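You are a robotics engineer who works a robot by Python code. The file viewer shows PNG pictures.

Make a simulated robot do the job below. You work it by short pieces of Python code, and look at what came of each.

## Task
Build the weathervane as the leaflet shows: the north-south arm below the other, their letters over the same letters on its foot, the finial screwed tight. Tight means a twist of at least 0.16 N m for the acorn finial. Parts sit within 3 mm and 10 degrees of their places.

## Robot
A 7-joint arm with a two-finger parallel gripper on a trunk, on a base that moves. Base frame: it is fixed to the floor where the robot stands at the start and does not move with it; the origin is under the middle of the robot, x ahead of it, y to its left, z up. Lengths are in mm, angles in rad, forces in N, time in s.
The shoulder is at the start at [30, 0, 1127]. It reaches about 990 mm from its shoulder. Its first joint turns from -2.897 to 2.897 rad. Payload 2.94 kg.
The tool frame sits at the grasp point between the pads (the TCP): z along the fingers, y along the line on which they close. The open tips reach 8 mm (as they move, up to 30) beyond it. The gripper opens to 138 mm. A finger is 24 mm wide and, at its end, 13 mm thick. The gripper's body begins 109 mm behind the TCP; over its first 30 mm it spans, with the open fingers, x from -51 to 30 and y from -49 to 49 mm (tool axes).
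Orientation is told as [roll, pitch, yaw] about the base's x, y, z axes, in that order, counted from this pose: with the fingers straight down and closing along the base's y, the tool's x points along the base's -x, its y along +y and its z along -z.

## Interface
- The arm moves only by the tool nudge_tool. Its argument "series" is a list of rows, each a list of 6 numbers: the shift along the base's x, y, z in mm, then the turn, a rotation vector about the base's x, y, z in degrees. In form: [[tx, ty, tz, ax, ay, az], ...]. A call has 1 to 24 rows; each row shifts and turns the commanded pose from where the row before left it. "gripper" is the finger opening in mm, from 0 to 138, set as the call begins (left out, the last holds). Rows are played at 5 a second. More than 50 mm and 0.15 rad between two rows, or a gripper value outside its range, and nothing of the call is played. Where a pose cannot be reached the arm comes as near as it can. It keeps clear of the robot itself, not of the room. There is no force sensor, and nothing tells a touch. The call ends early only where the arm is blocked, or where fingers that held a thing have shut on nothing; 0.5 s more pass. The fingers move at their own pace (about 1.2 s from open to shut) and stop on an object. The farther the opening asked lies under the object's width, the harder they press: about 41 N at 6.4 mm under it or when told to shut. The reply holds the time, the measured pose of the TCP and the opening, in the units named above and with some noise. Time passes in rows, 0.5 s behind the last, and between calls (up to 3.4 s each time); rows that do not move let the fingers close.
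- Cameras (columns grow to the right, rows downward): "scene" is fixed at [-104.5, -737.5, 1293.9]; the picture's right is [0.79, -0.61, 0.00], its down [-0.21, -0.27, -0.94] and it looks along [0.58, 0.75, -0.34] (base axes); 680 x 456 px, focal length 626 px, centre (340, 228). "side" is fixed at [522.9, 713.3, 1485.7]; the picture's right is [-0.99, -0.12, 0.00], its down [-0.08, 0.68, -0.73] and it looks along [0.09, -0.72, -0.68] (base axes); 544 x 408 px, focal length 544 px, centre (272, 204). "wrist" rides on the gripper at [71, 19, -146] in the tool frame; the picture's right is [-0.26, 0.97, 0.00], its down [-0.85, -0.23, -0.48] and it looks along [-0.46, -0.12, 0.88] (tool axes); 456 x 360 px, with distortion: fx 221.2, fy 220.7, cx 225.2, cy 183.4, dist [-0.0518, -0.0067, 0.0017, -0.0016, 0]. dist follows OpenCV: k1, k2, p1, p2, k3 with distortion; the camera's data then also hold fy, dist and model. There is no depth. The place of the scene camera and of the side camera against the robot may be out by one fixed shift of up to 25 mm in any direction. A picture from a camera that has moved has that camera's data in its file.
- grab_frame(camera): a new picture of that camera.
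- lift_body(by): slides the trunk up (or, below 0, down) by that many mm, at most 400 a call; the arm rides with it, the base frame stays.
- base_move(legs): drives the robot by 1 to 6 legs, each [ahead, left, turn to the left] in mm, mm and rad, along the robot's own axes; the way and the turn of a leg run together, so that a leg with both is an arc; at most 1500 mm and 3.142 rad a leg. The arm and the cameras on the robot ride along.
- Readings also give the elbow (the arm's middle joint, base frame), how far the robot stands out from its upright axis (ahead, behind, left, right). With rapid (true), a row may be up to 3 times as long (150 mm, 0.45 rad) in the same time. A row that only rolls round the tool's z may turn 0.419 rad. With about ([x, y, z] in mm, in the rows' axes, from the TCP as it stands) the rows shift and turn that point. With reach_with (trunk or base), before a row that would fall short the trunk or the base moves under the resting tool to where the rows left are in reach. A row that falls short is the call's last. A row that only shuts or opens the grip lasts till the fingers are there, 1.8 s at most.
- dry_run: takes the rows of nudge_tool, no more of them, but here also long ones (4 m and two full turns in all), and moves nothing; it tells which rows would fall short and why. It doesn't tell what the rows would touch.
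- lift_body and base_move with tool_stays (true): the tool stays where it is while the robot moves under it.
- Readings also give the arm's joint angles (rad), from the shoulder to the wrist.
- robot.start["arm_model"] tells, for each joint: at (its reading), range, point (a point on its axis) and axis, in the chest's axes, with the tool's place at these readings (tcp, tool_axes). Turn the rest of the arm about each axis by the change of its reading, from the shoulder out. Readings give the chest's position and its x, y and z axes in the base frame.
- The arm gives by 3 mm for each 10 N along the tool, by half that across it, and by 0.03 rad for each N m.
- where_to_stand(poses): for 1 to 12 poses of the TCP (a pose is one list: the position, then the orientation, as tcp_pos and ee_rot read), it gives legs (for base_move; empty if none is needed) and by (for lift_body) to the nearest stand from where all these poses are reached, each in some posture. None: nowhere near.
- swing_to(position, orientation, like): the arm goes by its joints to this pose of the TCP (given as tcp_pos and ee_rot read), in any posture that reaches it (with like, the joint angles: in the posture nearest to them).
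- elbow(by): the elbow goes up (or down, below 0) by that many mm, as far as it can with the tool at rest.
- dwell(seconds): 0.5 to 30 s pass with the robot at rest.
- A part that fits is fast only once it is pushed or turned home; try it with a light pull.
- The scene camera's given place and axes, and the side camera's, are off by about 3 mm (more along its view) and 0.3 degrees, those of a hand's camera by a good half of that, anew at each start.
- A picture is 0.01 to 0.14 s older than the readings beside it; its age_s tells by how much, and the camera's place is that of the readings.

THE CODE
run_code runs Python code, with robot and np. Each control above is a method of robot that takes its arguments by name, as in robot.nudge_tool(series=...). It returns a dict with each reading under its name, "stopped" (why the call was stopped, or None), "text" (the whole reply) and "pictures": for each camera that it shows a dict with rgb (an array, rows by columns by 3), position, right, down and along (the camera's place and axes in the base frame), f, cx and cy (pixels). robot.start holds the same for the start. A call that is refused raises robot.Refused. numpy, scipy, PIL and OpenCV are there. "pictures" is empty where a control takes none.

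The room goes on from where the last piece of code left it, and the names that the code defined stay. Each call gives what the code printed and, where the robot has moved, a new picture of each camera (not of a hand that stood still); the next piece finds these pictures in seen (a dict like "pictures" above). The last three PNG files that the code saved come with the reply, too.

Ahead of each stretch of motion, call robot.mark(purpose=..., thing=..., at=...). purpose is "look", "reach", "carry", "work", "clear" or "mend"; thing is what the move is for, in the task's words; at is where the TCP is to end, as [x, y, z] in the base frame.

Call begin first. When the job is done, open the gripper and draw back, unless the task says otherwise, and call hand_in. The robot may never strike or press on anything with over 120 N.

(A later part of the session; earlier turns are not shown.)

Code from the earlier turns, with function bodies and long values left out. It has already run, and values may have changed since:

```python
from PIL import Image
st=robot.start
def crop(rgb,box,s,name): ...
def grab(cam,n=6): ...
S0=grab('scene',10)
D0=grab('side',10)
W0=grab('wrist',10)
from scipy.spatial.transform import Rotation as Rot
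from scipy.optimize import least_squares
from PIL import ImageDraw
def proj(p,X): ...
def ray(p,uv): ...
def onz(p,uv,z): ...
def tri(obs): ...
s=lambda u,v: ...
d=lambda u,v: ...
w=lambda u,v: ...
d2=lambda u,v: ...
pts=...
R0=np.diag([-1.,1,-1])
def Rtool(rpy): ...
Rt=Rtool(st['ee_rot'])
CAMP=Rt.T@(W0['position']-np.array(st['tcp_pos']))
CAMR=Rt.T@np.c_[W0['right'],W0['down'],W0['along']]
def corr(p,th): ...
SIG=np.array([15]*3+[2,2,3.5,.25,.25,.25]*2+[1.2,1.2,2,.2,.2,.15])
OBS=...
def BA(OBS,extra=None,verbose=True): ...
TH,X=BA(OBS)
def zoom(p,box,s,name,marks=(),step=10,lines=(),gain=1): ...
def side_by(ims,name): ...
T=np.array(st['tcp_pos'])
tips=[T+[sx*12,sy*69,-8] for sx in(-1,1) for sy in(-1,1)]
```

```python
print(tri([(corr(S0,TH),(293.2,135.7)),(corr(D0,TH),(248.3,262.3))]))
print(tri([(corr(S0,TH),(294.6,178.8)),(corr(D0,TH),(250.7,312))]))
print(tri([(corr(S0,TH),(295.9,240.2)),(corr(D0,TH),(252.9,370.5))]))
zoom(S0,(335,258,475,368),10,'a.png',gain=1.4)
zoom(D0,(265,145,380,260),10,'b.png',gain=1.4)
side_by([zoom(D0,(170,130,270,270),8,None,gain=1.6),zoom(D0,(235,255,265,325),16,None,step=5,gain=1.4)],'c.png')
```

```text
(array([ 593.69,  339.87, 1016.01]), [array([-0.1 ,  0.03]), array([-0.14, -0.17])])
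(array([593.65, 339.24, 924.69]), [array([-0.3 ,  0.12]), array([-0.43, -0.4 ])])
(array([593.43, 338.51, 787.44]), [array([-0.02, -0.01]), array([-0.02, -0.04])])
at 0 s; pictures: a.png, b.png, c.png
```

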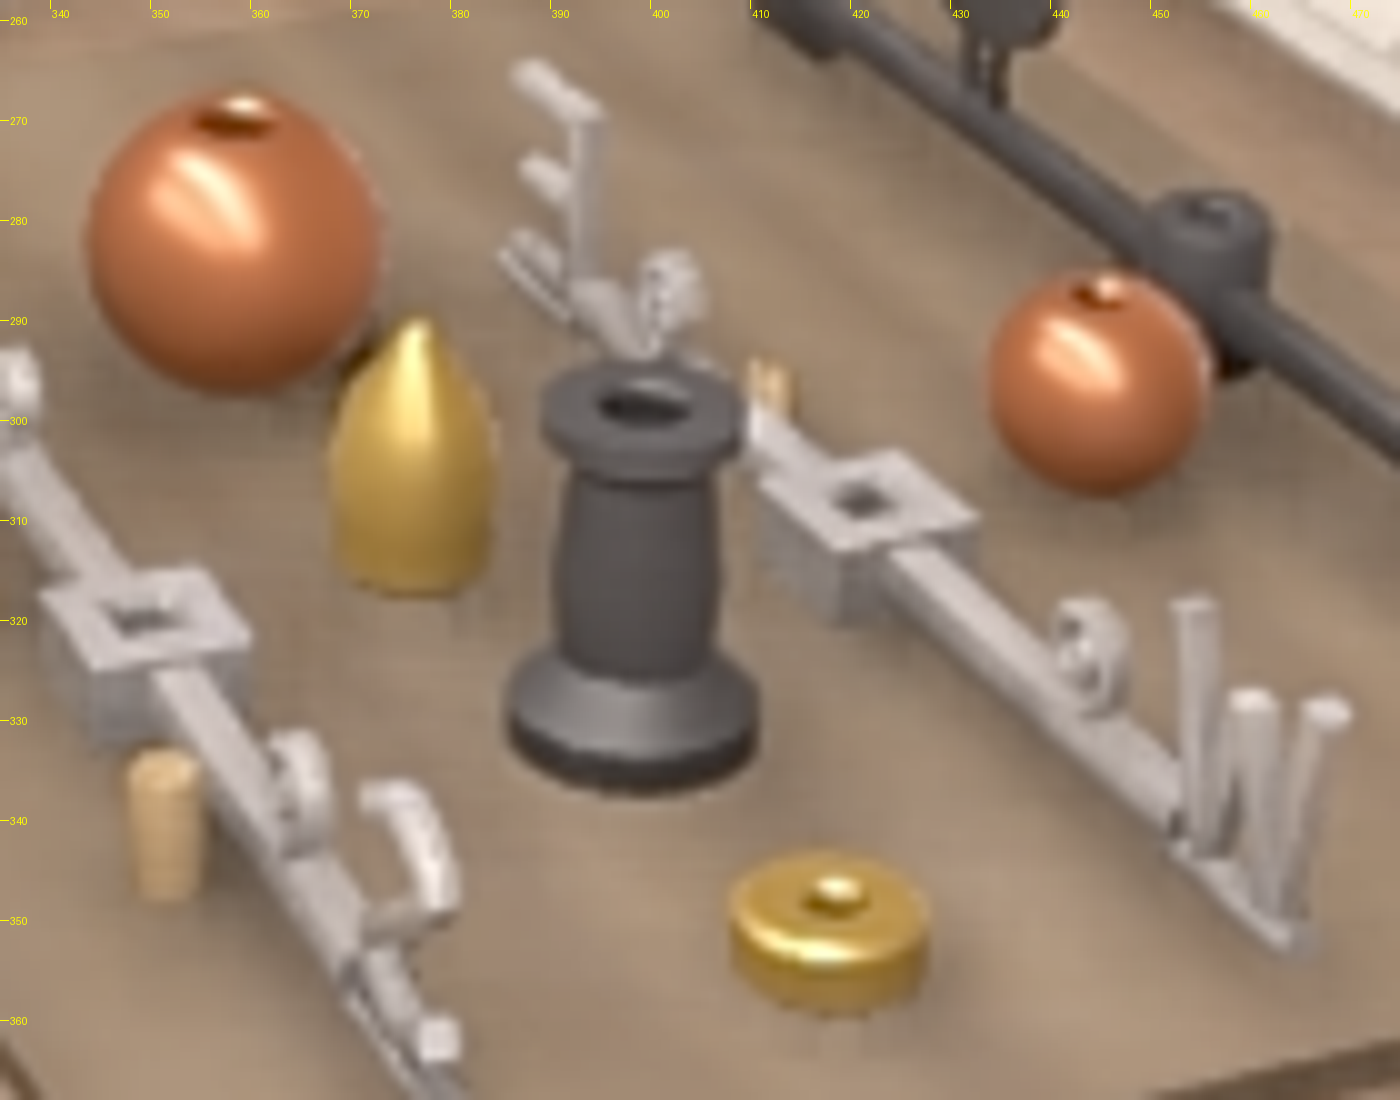

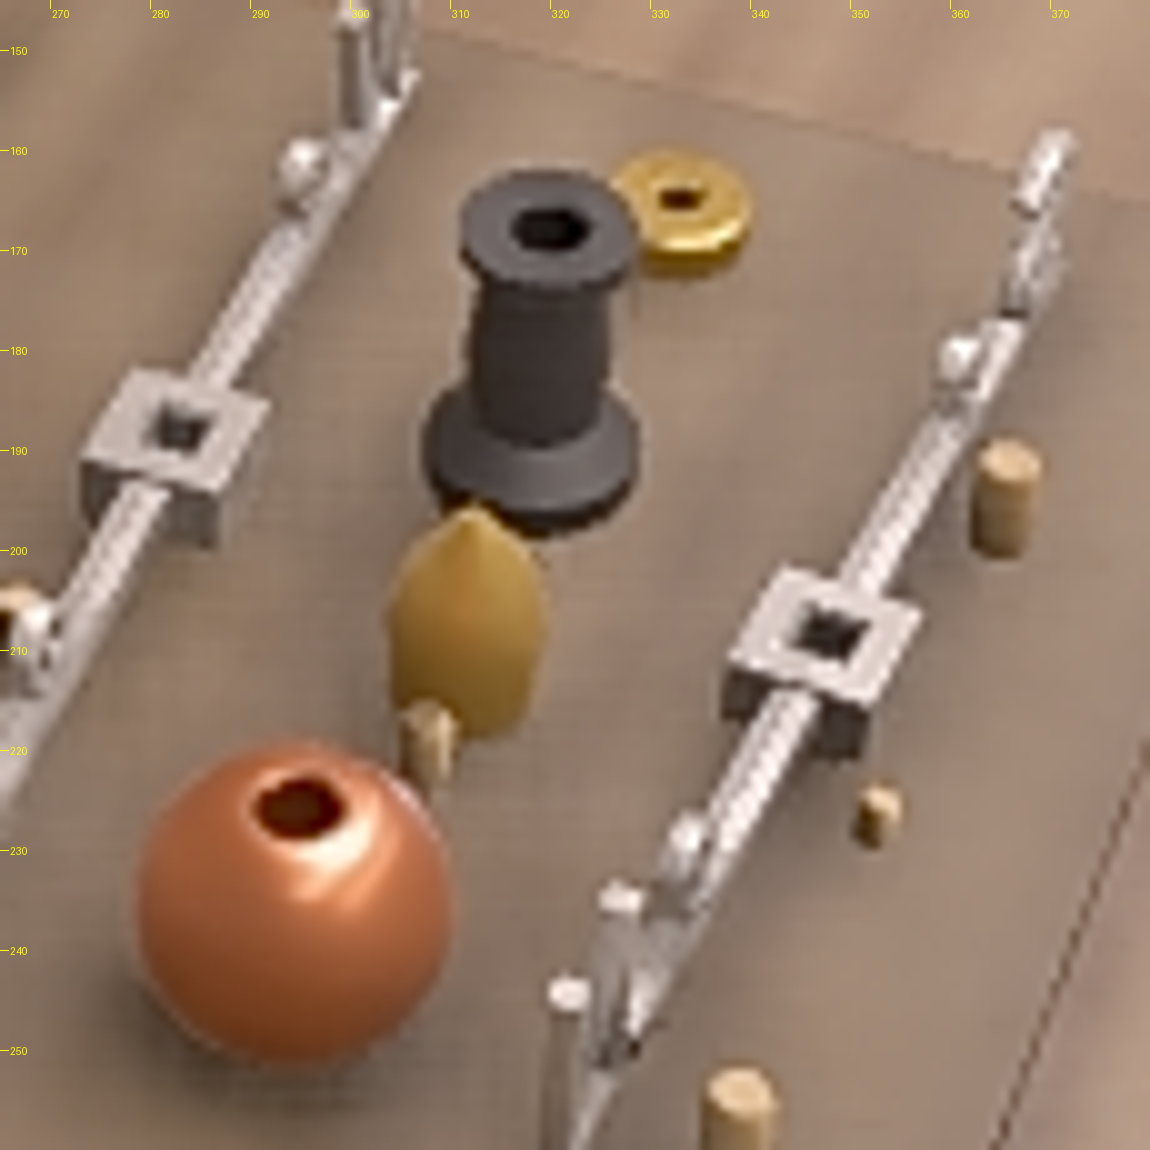

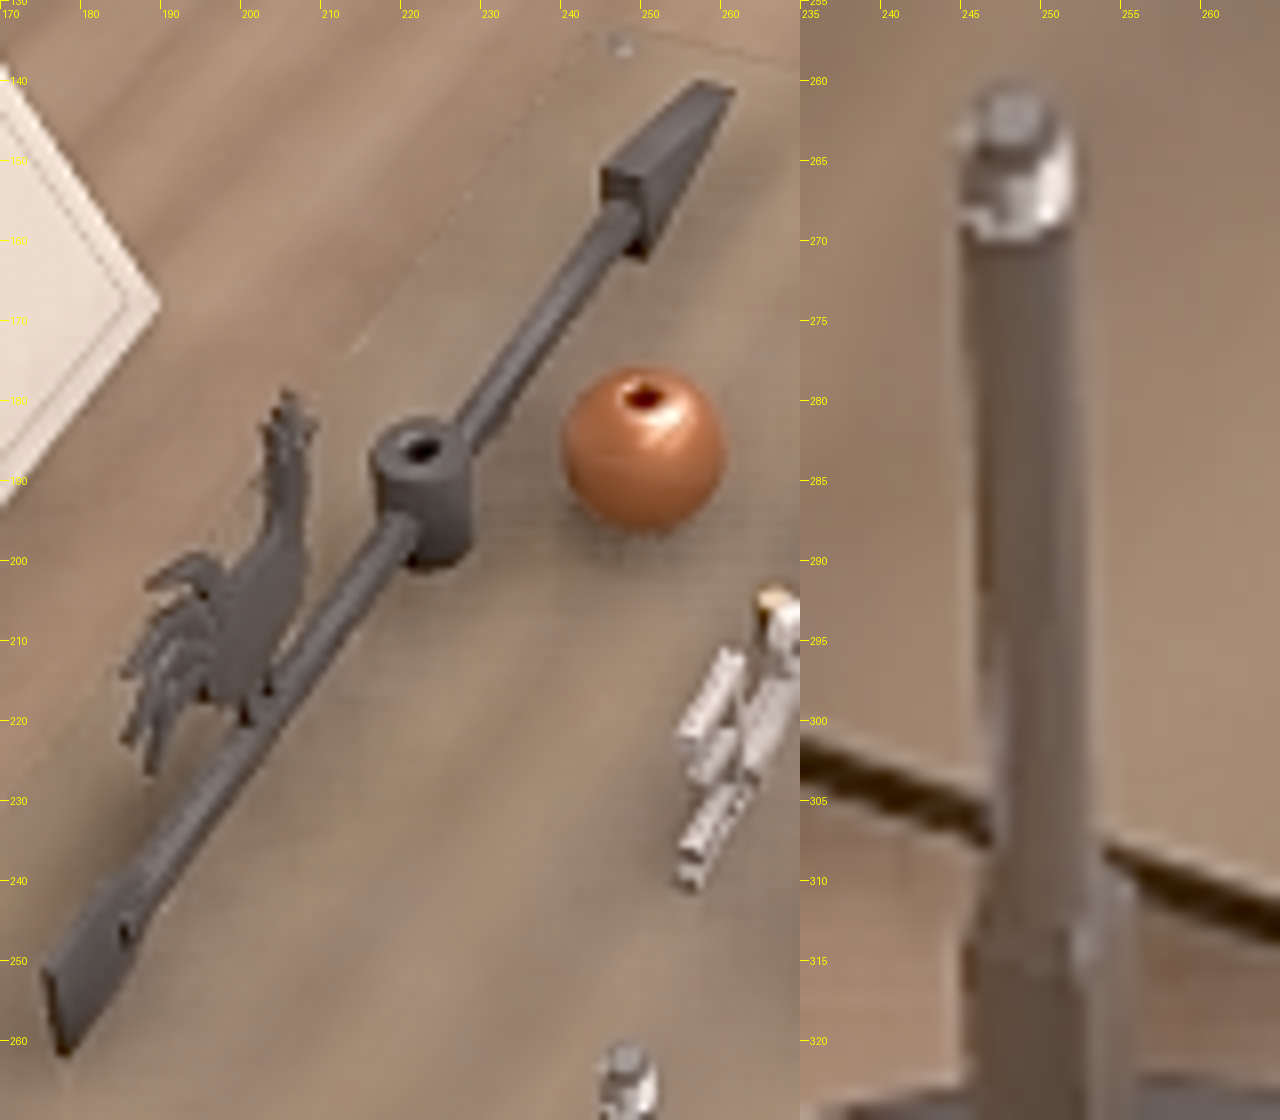

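```python
AM=st['arm_model']
def FK(r):
    q=np.array(r['joint angles'])-np.array(AM['at']); R=np.eye(3); t=np.zeros(3)
    for qi,p,a in zip(q,AM['point'],AM['axis']):
        a=np.array(a)/np.linalg.norm(a); Ri=Rot.from_rotvec(a*qi).as_matrix(); p=np.array(p)
        t=t+R@(p-Ri@p); R=R@Ri
    C=np.array(r['chest axes']).T
    return np.array(r['chest position'])+C@(R@np.array(AM['tcp'])+t), C@R@np.array(AM['tool_axes']).T
def orth(M):
    u,_,v=np.linalg.svd(M); return u@v
Rt=orth(np.array(AM['tool_axes']).T)
CAMR=orth(Rt.T@np.c_[W0['right'],W0['down'],W0['along']]); CAMP=Rt.T@(W0['position']-(np.array(AM['tcp'])+[0,0,1127.2]))
print(CAMP, np.round(CAMR,4).tolist())
def toolpose(p):
    R=orth(np.c_[p['right'],p['down'],p['along']])@CAMR.T
    return p['position']-R@CAMP,R
def RY(yaw,tilt=0): return Rtool(np.radians([0,-tilt,yaw]))
def rpy(R): return Rot.from_matrix(R@R0).as_euler('xyz',degrees=True)
def now():
    return toolpose(robot.grab_frame(camera='wrist')['pictures']['wrist'])
def plan(p0,Ra,way,Rb=None,v=38,w=7.5,rr=(0,1),blend=40,acc=14,rotvec=None):
    # polyline with rounded corners, eased speed; the turn runs over the share rr of the way
    P=[np.array(p0,float)]+[np.array(x,float) for x in way]; Q=[P[0]]
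    for i in range(1,len(P)-1):
        a,b,c=P[i-1],P[i],P[i+1]; la,lc=np.linalg.norm(a-b),np.linalg.norm(c-b)
        bl=blend[i-1] if hasattr(blend,'__len__') else blend
        ra=min(bl,la*.5); rc=min(bl,lc*.5); A=b+(a-b)/la*ra; Cc=b+(c-b)/lc*rc
        Q+=[(1-t)**2*A+2*t*(1-t)*b+t*t*Cc for t in np.linspace(0,1,15)]
    Q.append(P[-1]); Q=np.array(Q); sq=np.r_[0,np.cumsum(np.linalg.norm(np.diff(Q,axis=0),axis=1)+1e-9)]; L=sq[-1]
    u=np.linspace(0,1,801); pos=np.c_[[np.interp(u*L,sq,Q[:,k]) for k in range(3)]].T
    h=np.clip((u-rr[0])/(rr[1]-rr[0]),0,1); h=.5*h+.5*h*h*(3-2*h)
    rv=np.zeros(3) if Rb is None else Rot.from_matrix(Rb@Ra.T).as_rotvec(degrees=True)
    if rotvec is not None and rv@np.array(rotvec)<0: rv=rv*(1-360/np.linalg.norm(rv))
    c=np.maximum(np.full(800,L/800/v),np.diff(h)*np.linalg.norm(rv)/w); c=np.r_[0,np.cumsum(c)]; Tt=c[-1]
    n=max(1,int(np.ceil(Tt)))
    while True:
        k=np.arange(n); sp=np.minimum(1,np.minimum((k+.7)*acc/v,(n-k-.4)*acc/v))
        if sp.sum()>=Tt: break
        n+=1
    cc=np.r_[0,np.cumsum(sp)]/sp.sum()*Tt; uu=np.interp(cc,c,u)
    pp=np.c_[[np.interp(uu,u,pos[:,k]) for k in range(3)]].T; hh=np.interp(uu,u,h)
    return np.c_[np.diff(pp,axis=0),np.outer(np.diff(hh),rv)].tolist()
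LOG=[]
def play(rows,gripper=None):
    for i in range(0,len(rows),24):
        kw={} if gripper is None or i else {'gripper':gripper}
        r=robot.nudge_tool(series=rows[i:i+24],**kw)
        if r['stopped']: print('STOPPED',r['stopped']); break
    p,R=now(); LOG.append((r,p,R))
    print('t',r['time'],'rows',len(rows),'tcp',r['tcp_pos'],'cam-tcp',p,rpy(R),'ee',np.degrees(r['ee_rot']),'fk',FK(r)[0],'w',r['width'],'q',r['joint angles'])
    return r
def go(way,Rb=None,gripper=None,**k):
    p,R=now(); return play(plan(p,R,way,Rb,**k),gripper)
def dry(rows):
    print(robot.dry_run(series=rows)['text'])
def G(cam,n=5):
    p=grab(cam,n); p['name']=cam; return p
p,R=now()
Rs=RY(-10,30); sl=np.array([525.3,-65,823]); hov=sl-Rs[:,2]*75
rows=plan(p,R,[hov],Rs); print(np.array(rows))
dry(rows+[list(Rs[:,2]*60)+[0,0,0],[0,0,280,0,0,0],[68,404,0,0,0,25],[0,0,-255,0,0,0]])
```

```text
[  71.53   19.36 -146.28] [[-0.2626, -0.8483, -0.4599], [0.9649, -0.2317, -0.1235], [-0.0018, -0.4762, 0.8794]]
[[  3.26  -7.7   -3.69  -0.04  -0.43  -0.14]
 [  7.91 -18.7   -8.96  -0.11  -1.29  -0.42]
 [ 12.56 -29.69 -14.22  -0.24  -2.67  -0.87]
 [ 12.62 -29.85 -14.3   -0.29  -3.27  -1.07]
 [ 12.62 -29.85 -14.3   -0.32  -3.66  -1.2 ]
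 [ 12.62 -29.85 -14.3   -0.34  -3.85  -1.26]
 [ 12.62 -29.85 -14.3   -0.34  -3.84  -1.25]
 [ 12.62 -29.85 -14.3   -0.32  -3.63  -1.18]
 [ 12.62 -29.85 -14.3   -0.28  -3.22  -1.05]
 [ 12.09 -28.59 -13.7   -0.22  -2.51  -0.82]
 [  7.44 -17.6   -8.43  -0.11  -1.19  -0.39]
 [  2.79  -6.6   -3.16  -0.03  -0.37  -0.12]]
every row is in reach
at 0 s; pictures: scene, wrist, side
```

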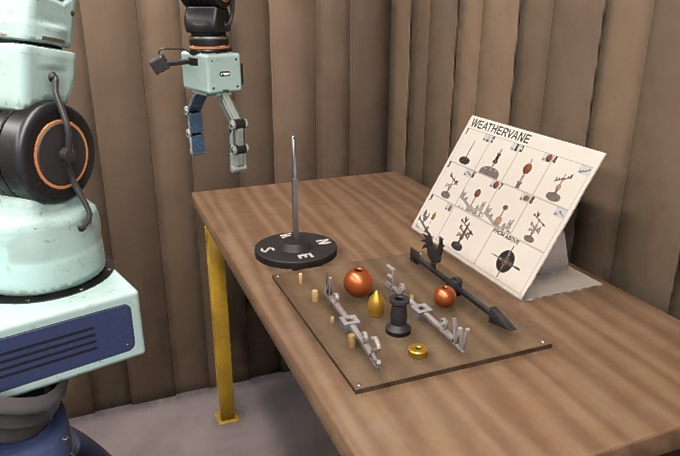

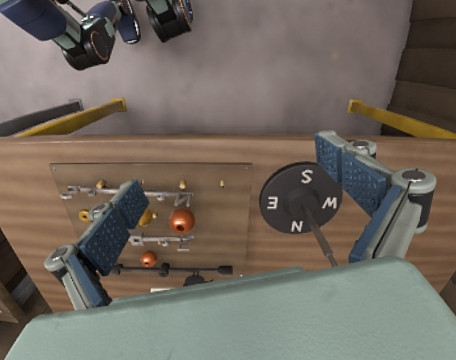

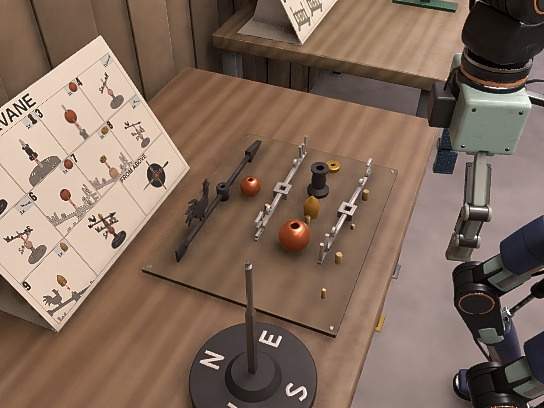

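```python
robot.mark(purpose='reach',thing='black sleeve',at=(sl-Rs[:,2]*15).tolist())
r=play(rows,gripper=56)
W1=G('wrist');S1=G('scene');D1=G('side')
zoom(W1,(0,0,456,320),3.3,'a.png',proj(corr(W1,TH),list(X.values())),step=20,gain=1.2)
```

```text
t 2.9 rows 12 tcp [488.3, -58.4, 888.0] cam-tcp [487.86 -59.56 888.3 ] [ -0.23 -29.85  -9.64] ee [ -0.23 -29.85  -9.68] fk [489.77 -58.   889.37] w 55.7 q [-0.187, 0.438, -0.321, 2.382, -0.433, -0.199, 0.546]
at 3 s; pictures: scene, wrist, side, a.png
```

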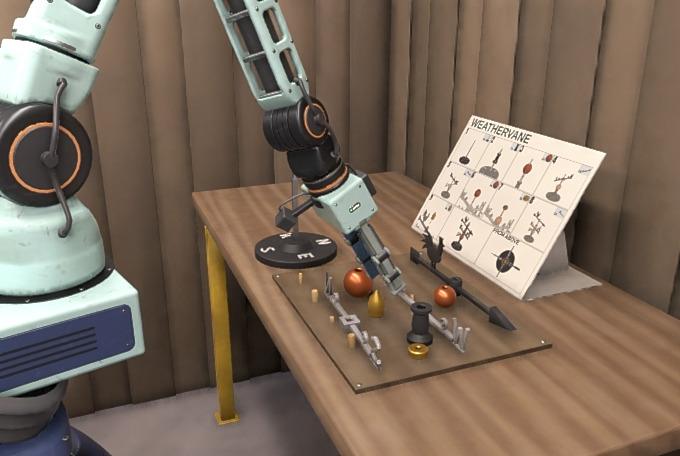

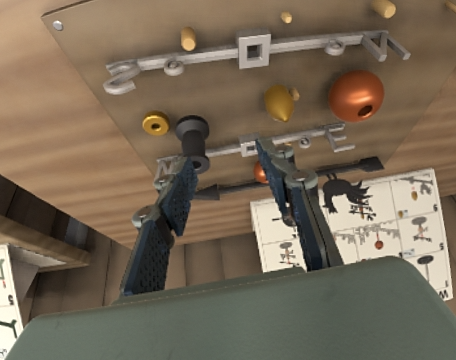

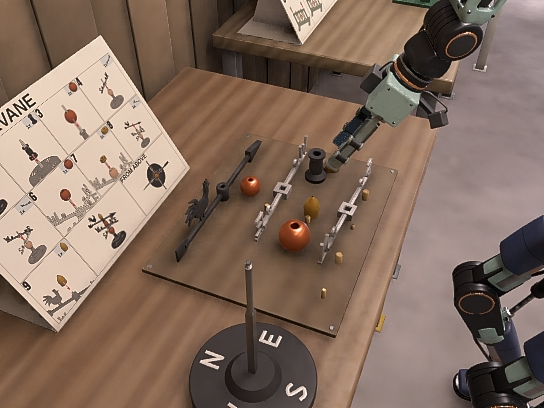

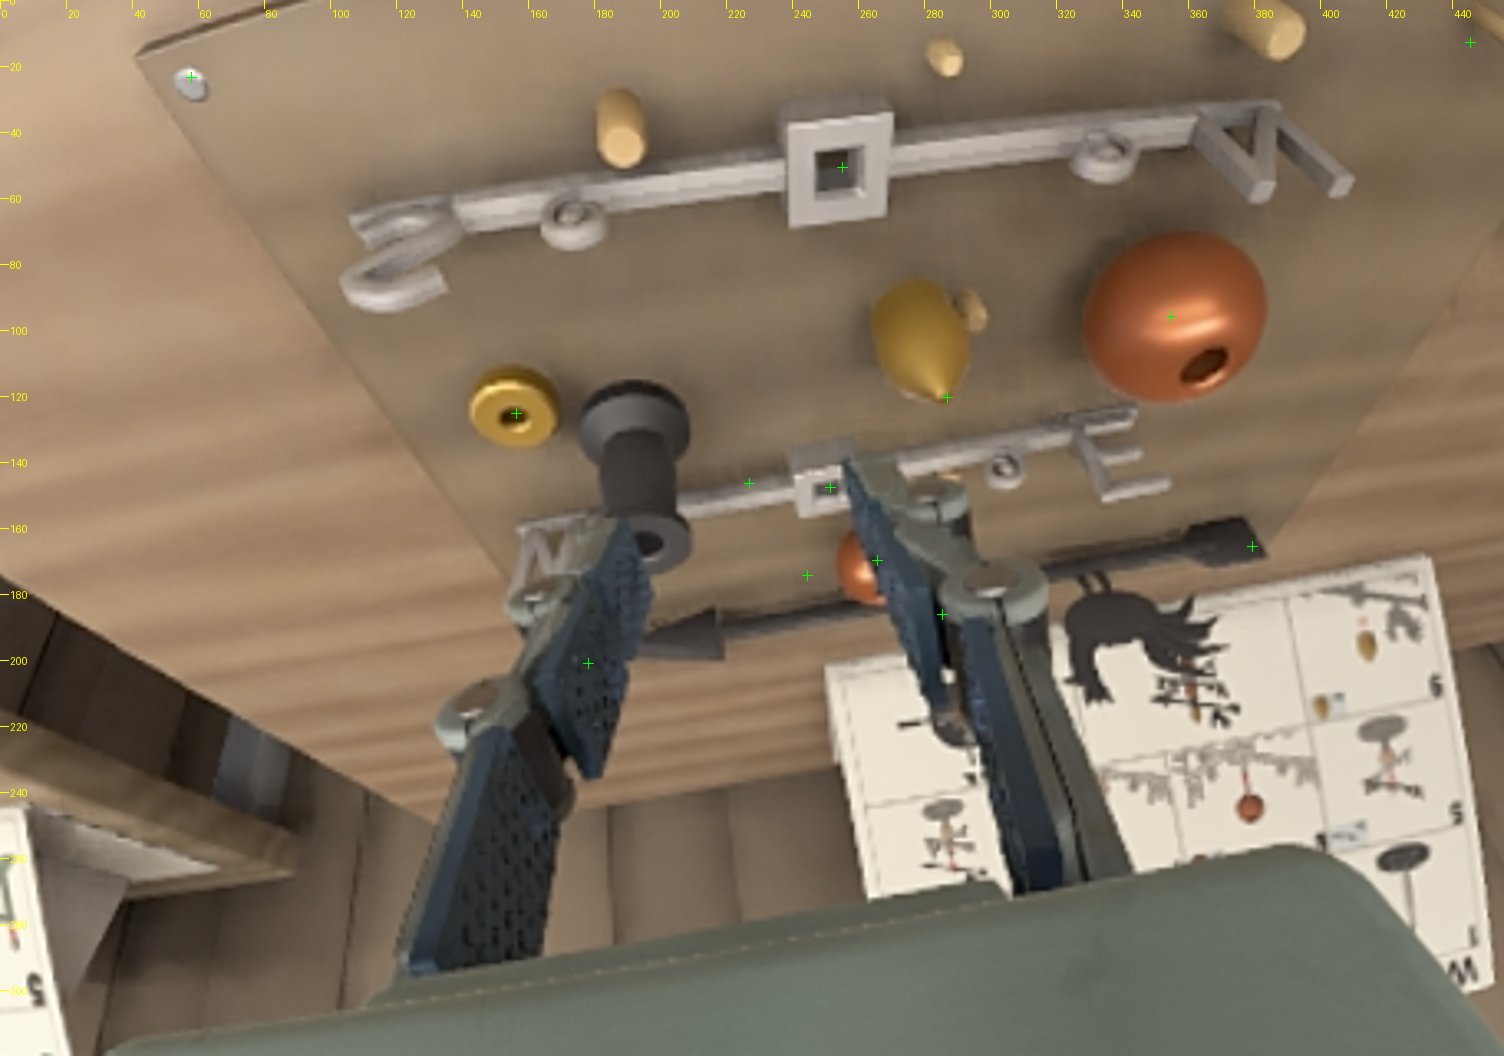

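```python
print(r['text'])
w1=lambda u,v:np.array([u/3.3,v/3.3])
zoom(W1,(130,100,310,220),8,'a.png',gain=1.3)
side_by([zoom(S1,(345,250,445,370),8,None,gain=1.4),zoom(D1,(295,120,365,195),10,None,gain=1.4)],'b.png')
zoom(W1,(220,10,400,135),8,'c.png',gain=1.1)
```

```text
time: 2.9
tcp_pos: [488.3, -58.4, 888.0]
ee_rot: [-0.004, -0.521, -0.169]
width: 55.7
joint angles: [-0.187, 0.438, -0.321, 2.382, -0.433, -0.199, 0.546]
elbow: [212.8, 22.0, 1438.8]
joints allow a turn about the tool's z of: [5.061, -5.061]
trunk travel left (down, up): [-348.0, 106.0]
robot x, y, heading: [0.7, -2.9, -0.001]
stands out: [519.0, 283.0, 283.0, 283.0]
chest position: [1.2, 0.1, 1128.3]
chest axes: [[1.0, 0.0, 0.0001], [0.0, 1.0, 0.0], [-0.0001, 0.0, 1.0]]
at 3 s; pictures: a.png, b.png, c.png
```

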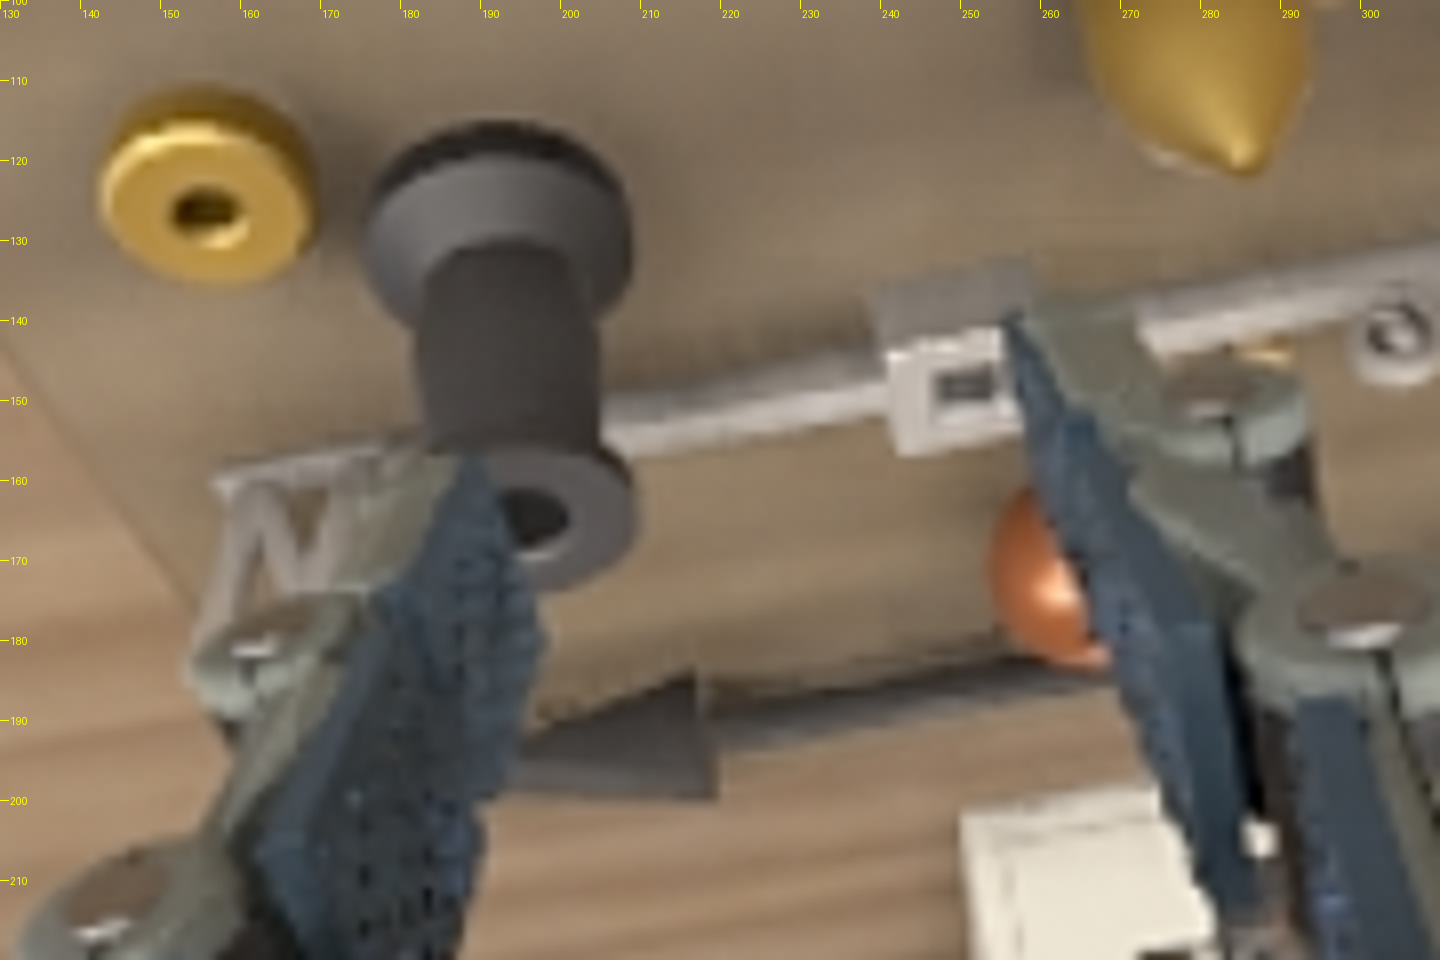

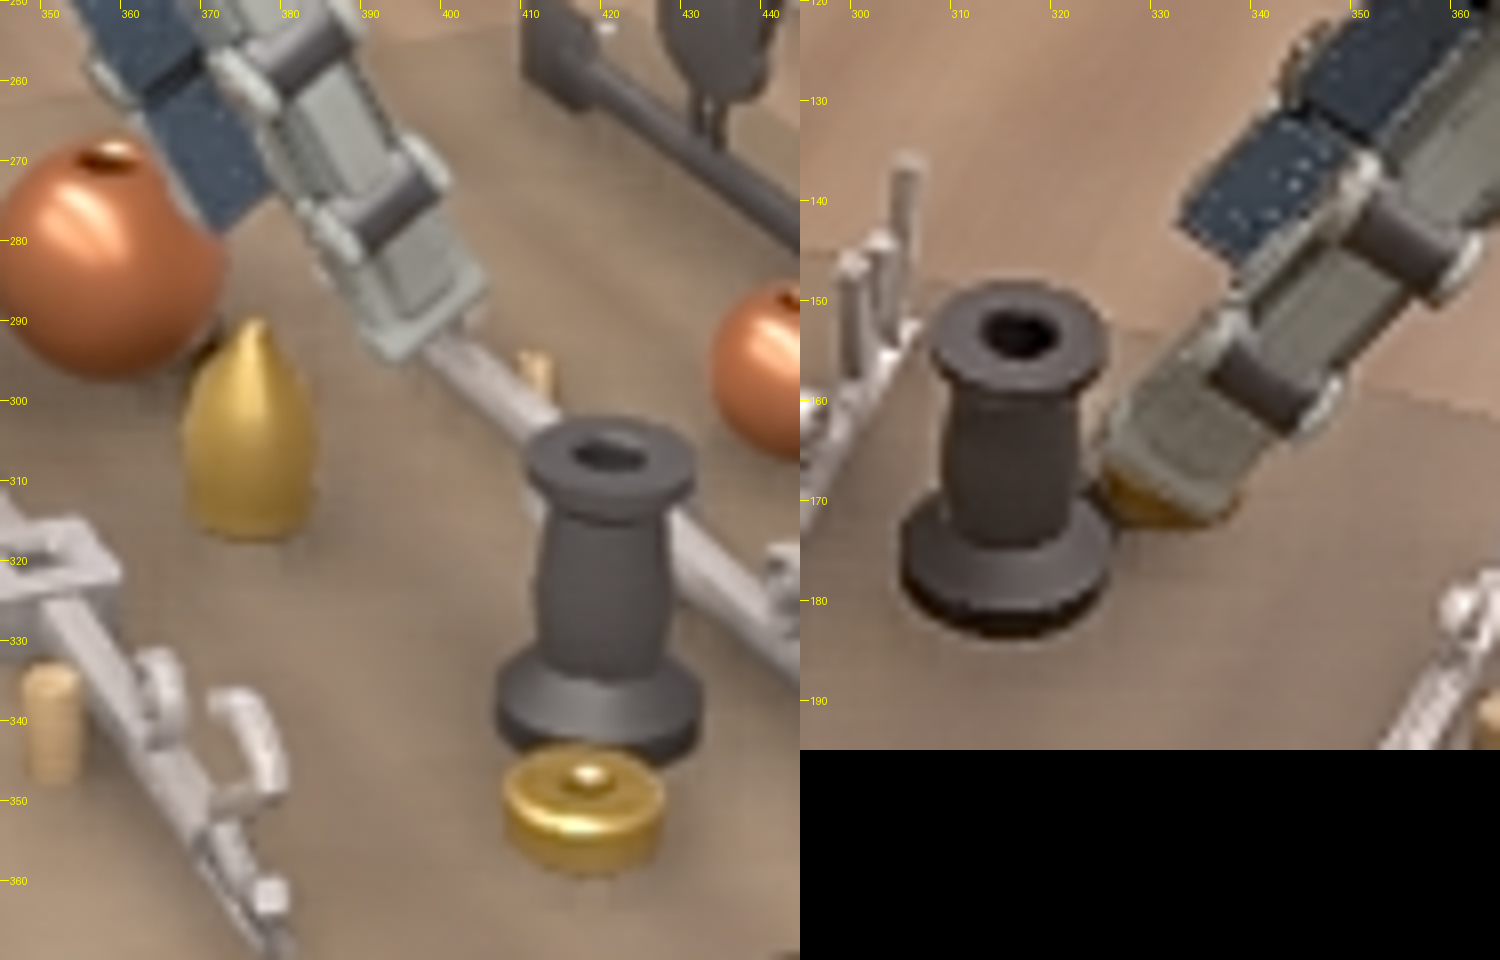

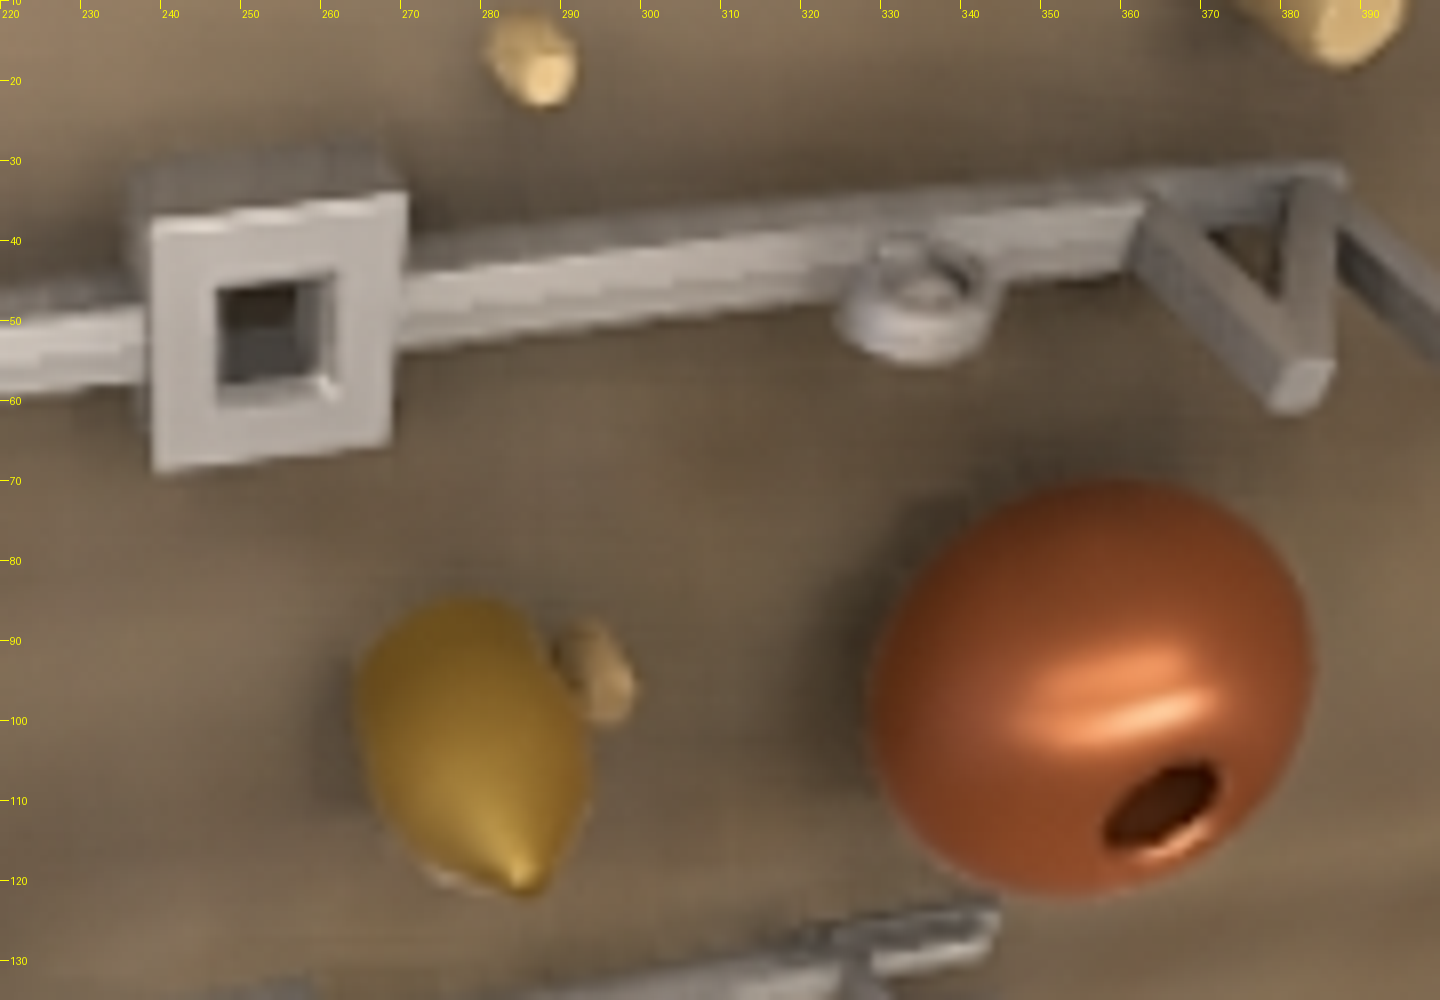

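```python
from scipy.ndimage import map_coordinates, gaussian_filter
def samp(p,uv):
    uv=np.array(uv); return np.stack([map_coordinates(p['rgb'][...,c],[uv[...,1]-.5,uv[...,0]-.5],order=3,mode='nearest') for c in range(3)],-1)
def edges(p,uv,n,half=2.5):
    t=np.arange(-half-.5,half+.51,.1); V=samp(p,uv[:,None,:]+t[None,:,None]*n[:,None,:])
    g=np.linalg.norm(V[:,10:]-V[:,:-10],axis=2); tt=t[5:-5]; k=g.argmax(1)
    wgt=np.clip(g-.6*g.max(1,keepdims=True),0,None)*(np.abs(tt[None]-tt[k][:,None])<1.2); to=(wgt*tt).sum(1)/wgt.sum(1)
    return uv+to[:,None]*n,g.max(1),(k>0)&(k<len(tt)-1)
def sphere_fit(p,Xc,rad,th=None,half=3,mask=None):
    q=corr(p,TH if th is None else th); dd=np.array(Xc)-q['position']; al=np.arcsin(rad/np.linalg.norm(dd)); dd/=np.linalg.norm(dd)
    for it in range(3):
        e1=np.cross(q['down'],dd); e1/=np.linalg.norm(e1); e2=np.cross(dd,e1); a=np.radians(np.arange(0,360,5))
        if mask: a=a[[mask(x) for x in np.degrees(a)]]
        f=lambda al:proj(q,q['position']+100*(np.cos(al)*dd+np.sin(al)*(np.outer(np.cos(a),e1)+np.outer(np.sin(a),e2))))
        uv=f(al); n=f(al*1.05)-uv; n/=np.linalg.norm(n,axis=1,keepdims=True)
        e,g,ok=edges(p,uv,n,half if it==0 else 1.5); rs=np.array([ray(q,x) for x in e[ok]])
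        def res(v):
            d_=dd+v[0]*e1+v[1]*e2; d_/=np.linalg.norm(d_); return (np.arccos(rs@d_)-v[2])*q['f']
        o=least_squares(res,[0,0,al],loss='cauchy',f_scale=.3); dd=dd+o.x[0]*e1+o.x[1]*e2; dd/=np.linalg.norm(dd); al=o.x[2]
    return proj(q,q['position']+100*dd),al,np.median(np.abs(o.fun))
OBS=[o for o in OBS if o[0] not in('bigball','small','NS','arrow')]
for n,rad,ps in(('bigball',27,(S0,D0,W0,W1)),('small',19.5,(S0,D0,W0))):
    for p in ps:
        uv,al,e=sphere_fit(p,X[n],rad); print(n,p['name'],uv,np.sin(al)*np.linalg.norm(X[n]-corr(p,TH)['position']),e); OBS.append((n,p,uv,.15))
for n,a,b,c in(('NSmm',(344.2,324.9),(357.2,205.6),(238.9,37.2)),('NSmp',(339,317.2),(351.7,215.3),(270.9,33.8)),('NSpp',(355.1,314.7),(337.6,211),(268.7,65.6)),('NSpm',(360.3,321.9),(343.7,201.5),(238.9,69)),
   ('peg1',(351.4,334.7),(365.8,191.2),w1(623,147)),('peg2',s(368,428),(353.1,224.9),(288.2,19.4))):
    OBS+=[(n,S0,np.array(a),.3),(n,D0,np.array(b),.3),(n,W1,np.array(c),.3)]
OBS+=[('scrNR',W1,w1(191,84),.4),('collar',W1,np.array([155.7,126.9]),.4),('acorn',W1,np.array([286.6,121.5]),.6),('EW',W1,np.array([250.8,148.9]),.4),
 ('sleeve2',S1,np.array([421.4,306.3]),.3),('sleeve2',D1,np.array([316.9,153.5]),.3),('sleeve2',W1,np.array([195.1,164.8]),.7),('arrow',S0,s(865,277),.3),('arrow',D0,d(415,297),.3)]
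TH,X=BA(OBS)
def intool(p,uv,axis,val):
    T,R=toolpose(p); q=corr(p,TH); o=R.T@(q['position']-T); dd=R.T@ray(q,uv); return o+dd*(val-o[axis])/dd[axis]
T,R=toolpose(W1)
print('tips',R.T@(tri([(corr(W1,TH),(255.3,139.3)),(corr(S1,TH),(372.3,279.2))])[0]-T),R.T@(tri([(corr(W1,TH),(198.5,179.5)),(corr(D1,TH),(332.5,141.8))])[0]-T))
print(intool(W1,(255.3,139.3),0,11.5),intool(W1,(190.3,156.8),0,11.5),intool(W0,(314.8,134),0,11.5),intool(W0,(136.5,180),0,11.5))
T,R=toolpose(W0)
print('tips0',R.T@(tri([(corr(W0,TH),(314.8,134)),(corr(S0,TH),(193.3,155.7))])[0]-T),R.T@(tri([(corr(W0,TH),(136.5,180)),(corr(D0,TH),(452.3,174))])[0]-T),R.T@(tri([(corr(W0,TH),(149.3,203.3)),(corr(D0,TH),(433.5,172.6))])[0]-T))
```

```text
bigball scene [358.19 282.62] 27.03215929773995 0.20786680942354474
bigball side [294.43 235.6 ] 27.17669887799757 0.2333473225093237
bigball wrist [182.26 221.11] 27.31939825241186 0.24391181398630066
bigball wrist [355.35  96.65] 27.400324744487474 0.13621143021546117
small scene [444.87 296.5 ] 19.744878192380256 0.16783441087337014
small side [250.41 186.37] 19.529386151804438 0.19900540753822382
small wrist [148.97 258.96] 20.024330770090064 0.17117258260327262
th [ -0.87   7.99 -17.34   0.21   0.57   1.06  -0.15  -0.18  -0.15   0.24  -0.14  -1.23  -0.05   0.09  -0.02  -0.22  -0.19  -1.68  -0.1   -0.22   0.04] 
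sd [2.55 3.   3.23 1.83 1.88 2.71 0.14 0.11 0.17 1.81 1.87 2.76 0.15 0.14 0.14 1.19 1.02 1.4  0.14 0.09 0.1 ] cost 24.747606130666135 65
E [575.63 276.95 776.34] [1.73 1.62 1.59] [[-0.4, 0.1], [-0.1, -0.0], [-0.1, 0.4]]
EW [591.35 -51.16 784.81] [1.75 1.53 1.24] [[-0.1, 0.4], [0.1, -0.1], [-0.2, 0.5], [0.4, 0.1]]
N [654.11 321.   776.58] [1.85 1.68 1.65] [[-0.1, 0.1], [-0.1, -0.1], [0.1, 0.0]]
NSmm [450.04 -16.96 783.82] [1.56 1.42 1.29] [[-0.1, -0.2], [0.2, 0.6], [-0.1, 0.2]]
NSmp [459.41   8.84 783.62] [1.57 1.43 1.29] [[0.1, -0.0], [0.4, 0.3], [0.0, 0.2]]
NSpm [475.91 -26.62 784.61] [1.59 1.44 1.25] [[-0.0, 0.0], [-0.3, -0.3], [0.0, -0.2]]
NSpp [486.2   -0.05 783.66] [1.6  1.45 1.26] [[-0.1, -0.1], [-0.2, -0.0], [-0.1, -0.1]]
S [530.42 355.58 776.4 ] [1.71 1.64 1.72] [[-0.1, 0.1], [-0.0, -0.1], [0.2, 0.0]]
acorn [533.11  -0.19 815.78] [1.64 1.5  1.22] [[-0.0, 0.1], [0.1, 0.0], [0.3, 0.4]]
arrow [702.82 -26.52 798.38] [1.88 1.66 1.34] [[0.0, -0.0], [0.0, 0.0]]
bigball [557.92  79.84 793.3 ] [1.64 1.49 1.22] [[0.1, -0.1], [-0.0, -0.0], [0.0, -0.2], [-0.0, -0.0]]
collar [ 499.   -137.64  780.51] [1.64 1.52 1.21] [[-0.2, 0.2], [-0.2, -0.3], [-0.4, 0.4], [0.2, -0.1]]
peg1 [434.74 -55.86 788.2 ] [1.53 1.42 1.25] [[0.3, 0.0], [0.1, -0.2], [0.1, -0.1]]
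peg2 [457.32  26.14 777.52] [1.58 1.44 1.3 ] [[-0.2, -0.1], [-0.3, -0.1], [-0.1, -0.0]]
scrFL [794.21 155.75 768.24] [2.09 1.74 1.58] [[0.3, -0.2], [0.2, 0.4], [-0.2, 0.3]]
scrFR [ 686.33 -229.59  768.09] [2.02 1.7  1.44] [[0.1, -0.1], [0.1, 0.2]]
scrNL [485.94 241.01 767.59] [1.66 1.58 1.56] [[0.2, 0.0], [0.3, 0.1], [0.2, 0.4]]
scrNR [ 378.58 -144.73  767.57] [1.5  1.5  1.26] [[0.3, -0.1], [0.2, 0.4], [-0.1, 0.2], [-0.1, -0.1]]
sleeve2 [ 532.26 -107.67  828.2 ] [1.66 1.51 1.19] [[-0.1, 0.1], [-0.0, 0.0], [0.1, 0.8]]
sleevetop [524.35 -65.63 828.35] [1.65 1.55 1.21] [[0.0, -0.0], [0.0, 0.0]]
small [653.03 -46.27 785.75] [1.78 1.55 1.22] [[-0.1, 0.0], [-0.1, -0.1], [-0.0, -0.1]]
tips [13.27 28.56 27.92] [ -9.77 -28.45  27.37]
[11.5  28.9  34.51] [ 11.5  -29.24  33.04] [11.5  71.49 12.36] [ 11.5  -72.73  11.27]
tips0 [12.94 70.04  8.07] [ 13.32 -70.11   7.74] [-10.32 -70.     7.98]
at 3 s; pictures: none, as the robot has not moved
```

```python
FOB=[(W0,W0,(314.8,134),(1,1,0)),(W0,S0,(193.3,155.7),(1,1,0)),(W0,S0,(205.6,153.6),(-1,1,0)),(W0,W0,(136.5,180),(1,-1,0)),(W0,D0,(452.3,174),(1,-1,0)),(W0,W0,(149.3,203.3),(-1,-1,0)),(W0,D0,(433.5,172.6),(-1,-1,0)),
(W1,W1,(255.3,139.3),(1,1,1)),(W1,S1,(372.3,279.2),(1,1,1)),(W1,W1,(198.5,179.5),(-1,-1,1)),(W1,D1,(332.5,141.8),(-1,-1,1)),(W1,W1,(190.3,156.8),(1,-1,1))]
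FOB=[(toolpose(a),b,np.array(c),e) for a,b,c,e in FOB]
def fing(th,X):
    o=[]
    for (T,R),p,uv,(sx,sy,k) in FOB:
        o.append((proj(corr(p,th),T+R@[sx*11.7,sy*(70,28.5)[k],(8,27.6)[k]])-uv)/.6)
    return np.concatenate(o)
TH,X=BA(OBS,fing); print(fing(TH,X)*.6)
Gp=X['sleeve2']-[0,0,3]; tg=Gp-15.3*Rs[:,2]
robot.mark(purpose='reach',thing='black sleeve',at=tg.tolist())
r=go([tg-45*Rs[:,2],tg],Rs,v=22,acc=9,blend=18)
W2=G('wrist')
zoom(W2,(130,90,330,230),7,'a.png',proj(corr(W2,TH),list(X.values())),gain=1.3)
```

```text
th [  0.12   8.28 -17.32  -0.12   0.69   0.69  -0.12  -0.12  -0.26  -0.12  -0.28  -1.11  -0.     0.07   0.03   0.32   0.73  -0.81  -0.21  -0.26   0.05] 
sd [2.06 2.48 2.41 1.76 1.87 2.54 0.13 0.1  0.09 1.77 1.82 2.57 0.09 0.11 0.11 0.33 0.38 0.44 0.09 0.07 0.08] cost 30.83769676312992 89
E [577.49 276.61 776.67] [0.75 0.67 0.94] [[-0.3, 0.1], [-0.1, -0.0], [-0.1, 0.4]]
EW [593.09 -51.52 785.44] [0.73 0.54 0.7 ] [[-0.0, 0.4], [0.1, -0.1], [-0.2, 0.5], [0.5, 0.1]]
N [655.98 320.64 777.  ] [0.89 0.74 1.07] [[-0.1, 0.1], [-0.1, -0.1], [0.1, 0.0]]
NSmm [451.76 -17.26 784.17] [0.52 0.35 0.71] [[-0.1, -0.2], [0.2, 0.6], [-0.1, 0.2]]
NSmp [461.14   8.55 783.98] [0.54 0.36 0.68] [[0.1, -0.0], [0.4, 0.3], [-0.0, 0.2]]
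NSpm [477.63 -26.95 785.03] [0.56 0.36 0.66] [[-0.0, 0.0], [-0.3, -0.3], [0.0, -0.2]]
NSpp [487.94  -0.37 784.08] [0.56 0.37 0.65] [[-0.1, -0.1], [-0.2, -0.0], [-0.1, -0.1]]
S [532.3  355.23 776.58] [0.72 0.7  1.01] [[-0.0, 0.1], [-0.0, -0.1], [0.2, 0.0]]
acorn [534.81  -0.49 816.28] [0.63 0.51 0.62] [[0.0, 0.1], [0.1, 0.0], [0.3, 0.4]]
arrow [704.56 -26.82 799.17] [0.89 0.75 0.82] [[-0.0, 0.0], [-0.0, -0.0]]
bigball [559.72  79.52 793.78] [0.53 0.39 0.51] [[0.1, -0.2], [-0.0, -0.0], [0.0, -0.2], [-0.0, -0.1]]
collar [ 500.67 -138.02  781.06] [0.64 0.52 0.68] [[-0.2, 0.2], [-0.2, -0.3], [-0.4, 0.3], [0.3, -0.1]]
peg1 [436.41 -56.18 788.56] [0.49 0.36 0.66] [[0.3, 0.0], [0.1, -0.2], [0.1, -0.1]]
peg2 [459.08  25.85 777.87] [0.52 0.37 0.66] [[-0.2, -0.1], [-0.3, -0.0], [-0.1, -0.0]]
scrFL [796.02 155.38 769.04] [1.11 0.81 1.1 ] [[0.3, -0.2], [0.2, 0.3], [-0.1, 0.3]]
scrFR [ 688.06 -229.95  769.02] [1.04 0.81 0.91] [[0.1, -0.1], [0.1, 0.1]]
scrNL [487.79 240.67 767.8 ] [0.67 0.62 0.84] [[0.3, 0.0], [0.3, 0.1], [0.1, 0.4]]
scrNR [ 380.19 -145.07  767.91] [0.49 0.54 0.7 ] [[0.3, -0.1], [0.2, 0.4], [-0.2, 0.2], [-0.0, -0.1]]
sleeve2 [ 533.89 -107.98  828.78] [0.67 0.56 0.64] [[-0.1, 0.2], [-0.0, -0.0], [0.1, 0.7]]
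sleevetop [526.01 -65.9  828.88] [0.67 0.65 0.64] [[0.1, -0.0], [0.1, 0.1]]
small [654.78 -46.58 786.47] [0.72 0.51 0.66] [[-0.1, 0.0], [-0.1, -0.1], [-0.0, -0.1]]
[ 0.01 -0.05 -0.15 -0.07 -0.42  0.25  0.6  -0.68 -0.31 -0.06  0.1  -0.4   0.04 -0.02  0.14  0.65 -0.33 -0.1  -0.15  1.07  0.05  0.23 -0.79  0.32]
t 4.7 rows 7 tcp [527.7, -106.7, 838.1] cam-tcp [ 525.99 -107.47  838.28] [  0.11 -30.01 -10.36] ee [  0.17 -29.97 -10.43] fk [ 528.   -106.58  839.63] w 55.7 q [0.016, 0.639, -0.234, 2.224, -0.525, -0.272, 0.56]
at 5 s; pictures: scene, wrist, side, a.png
```

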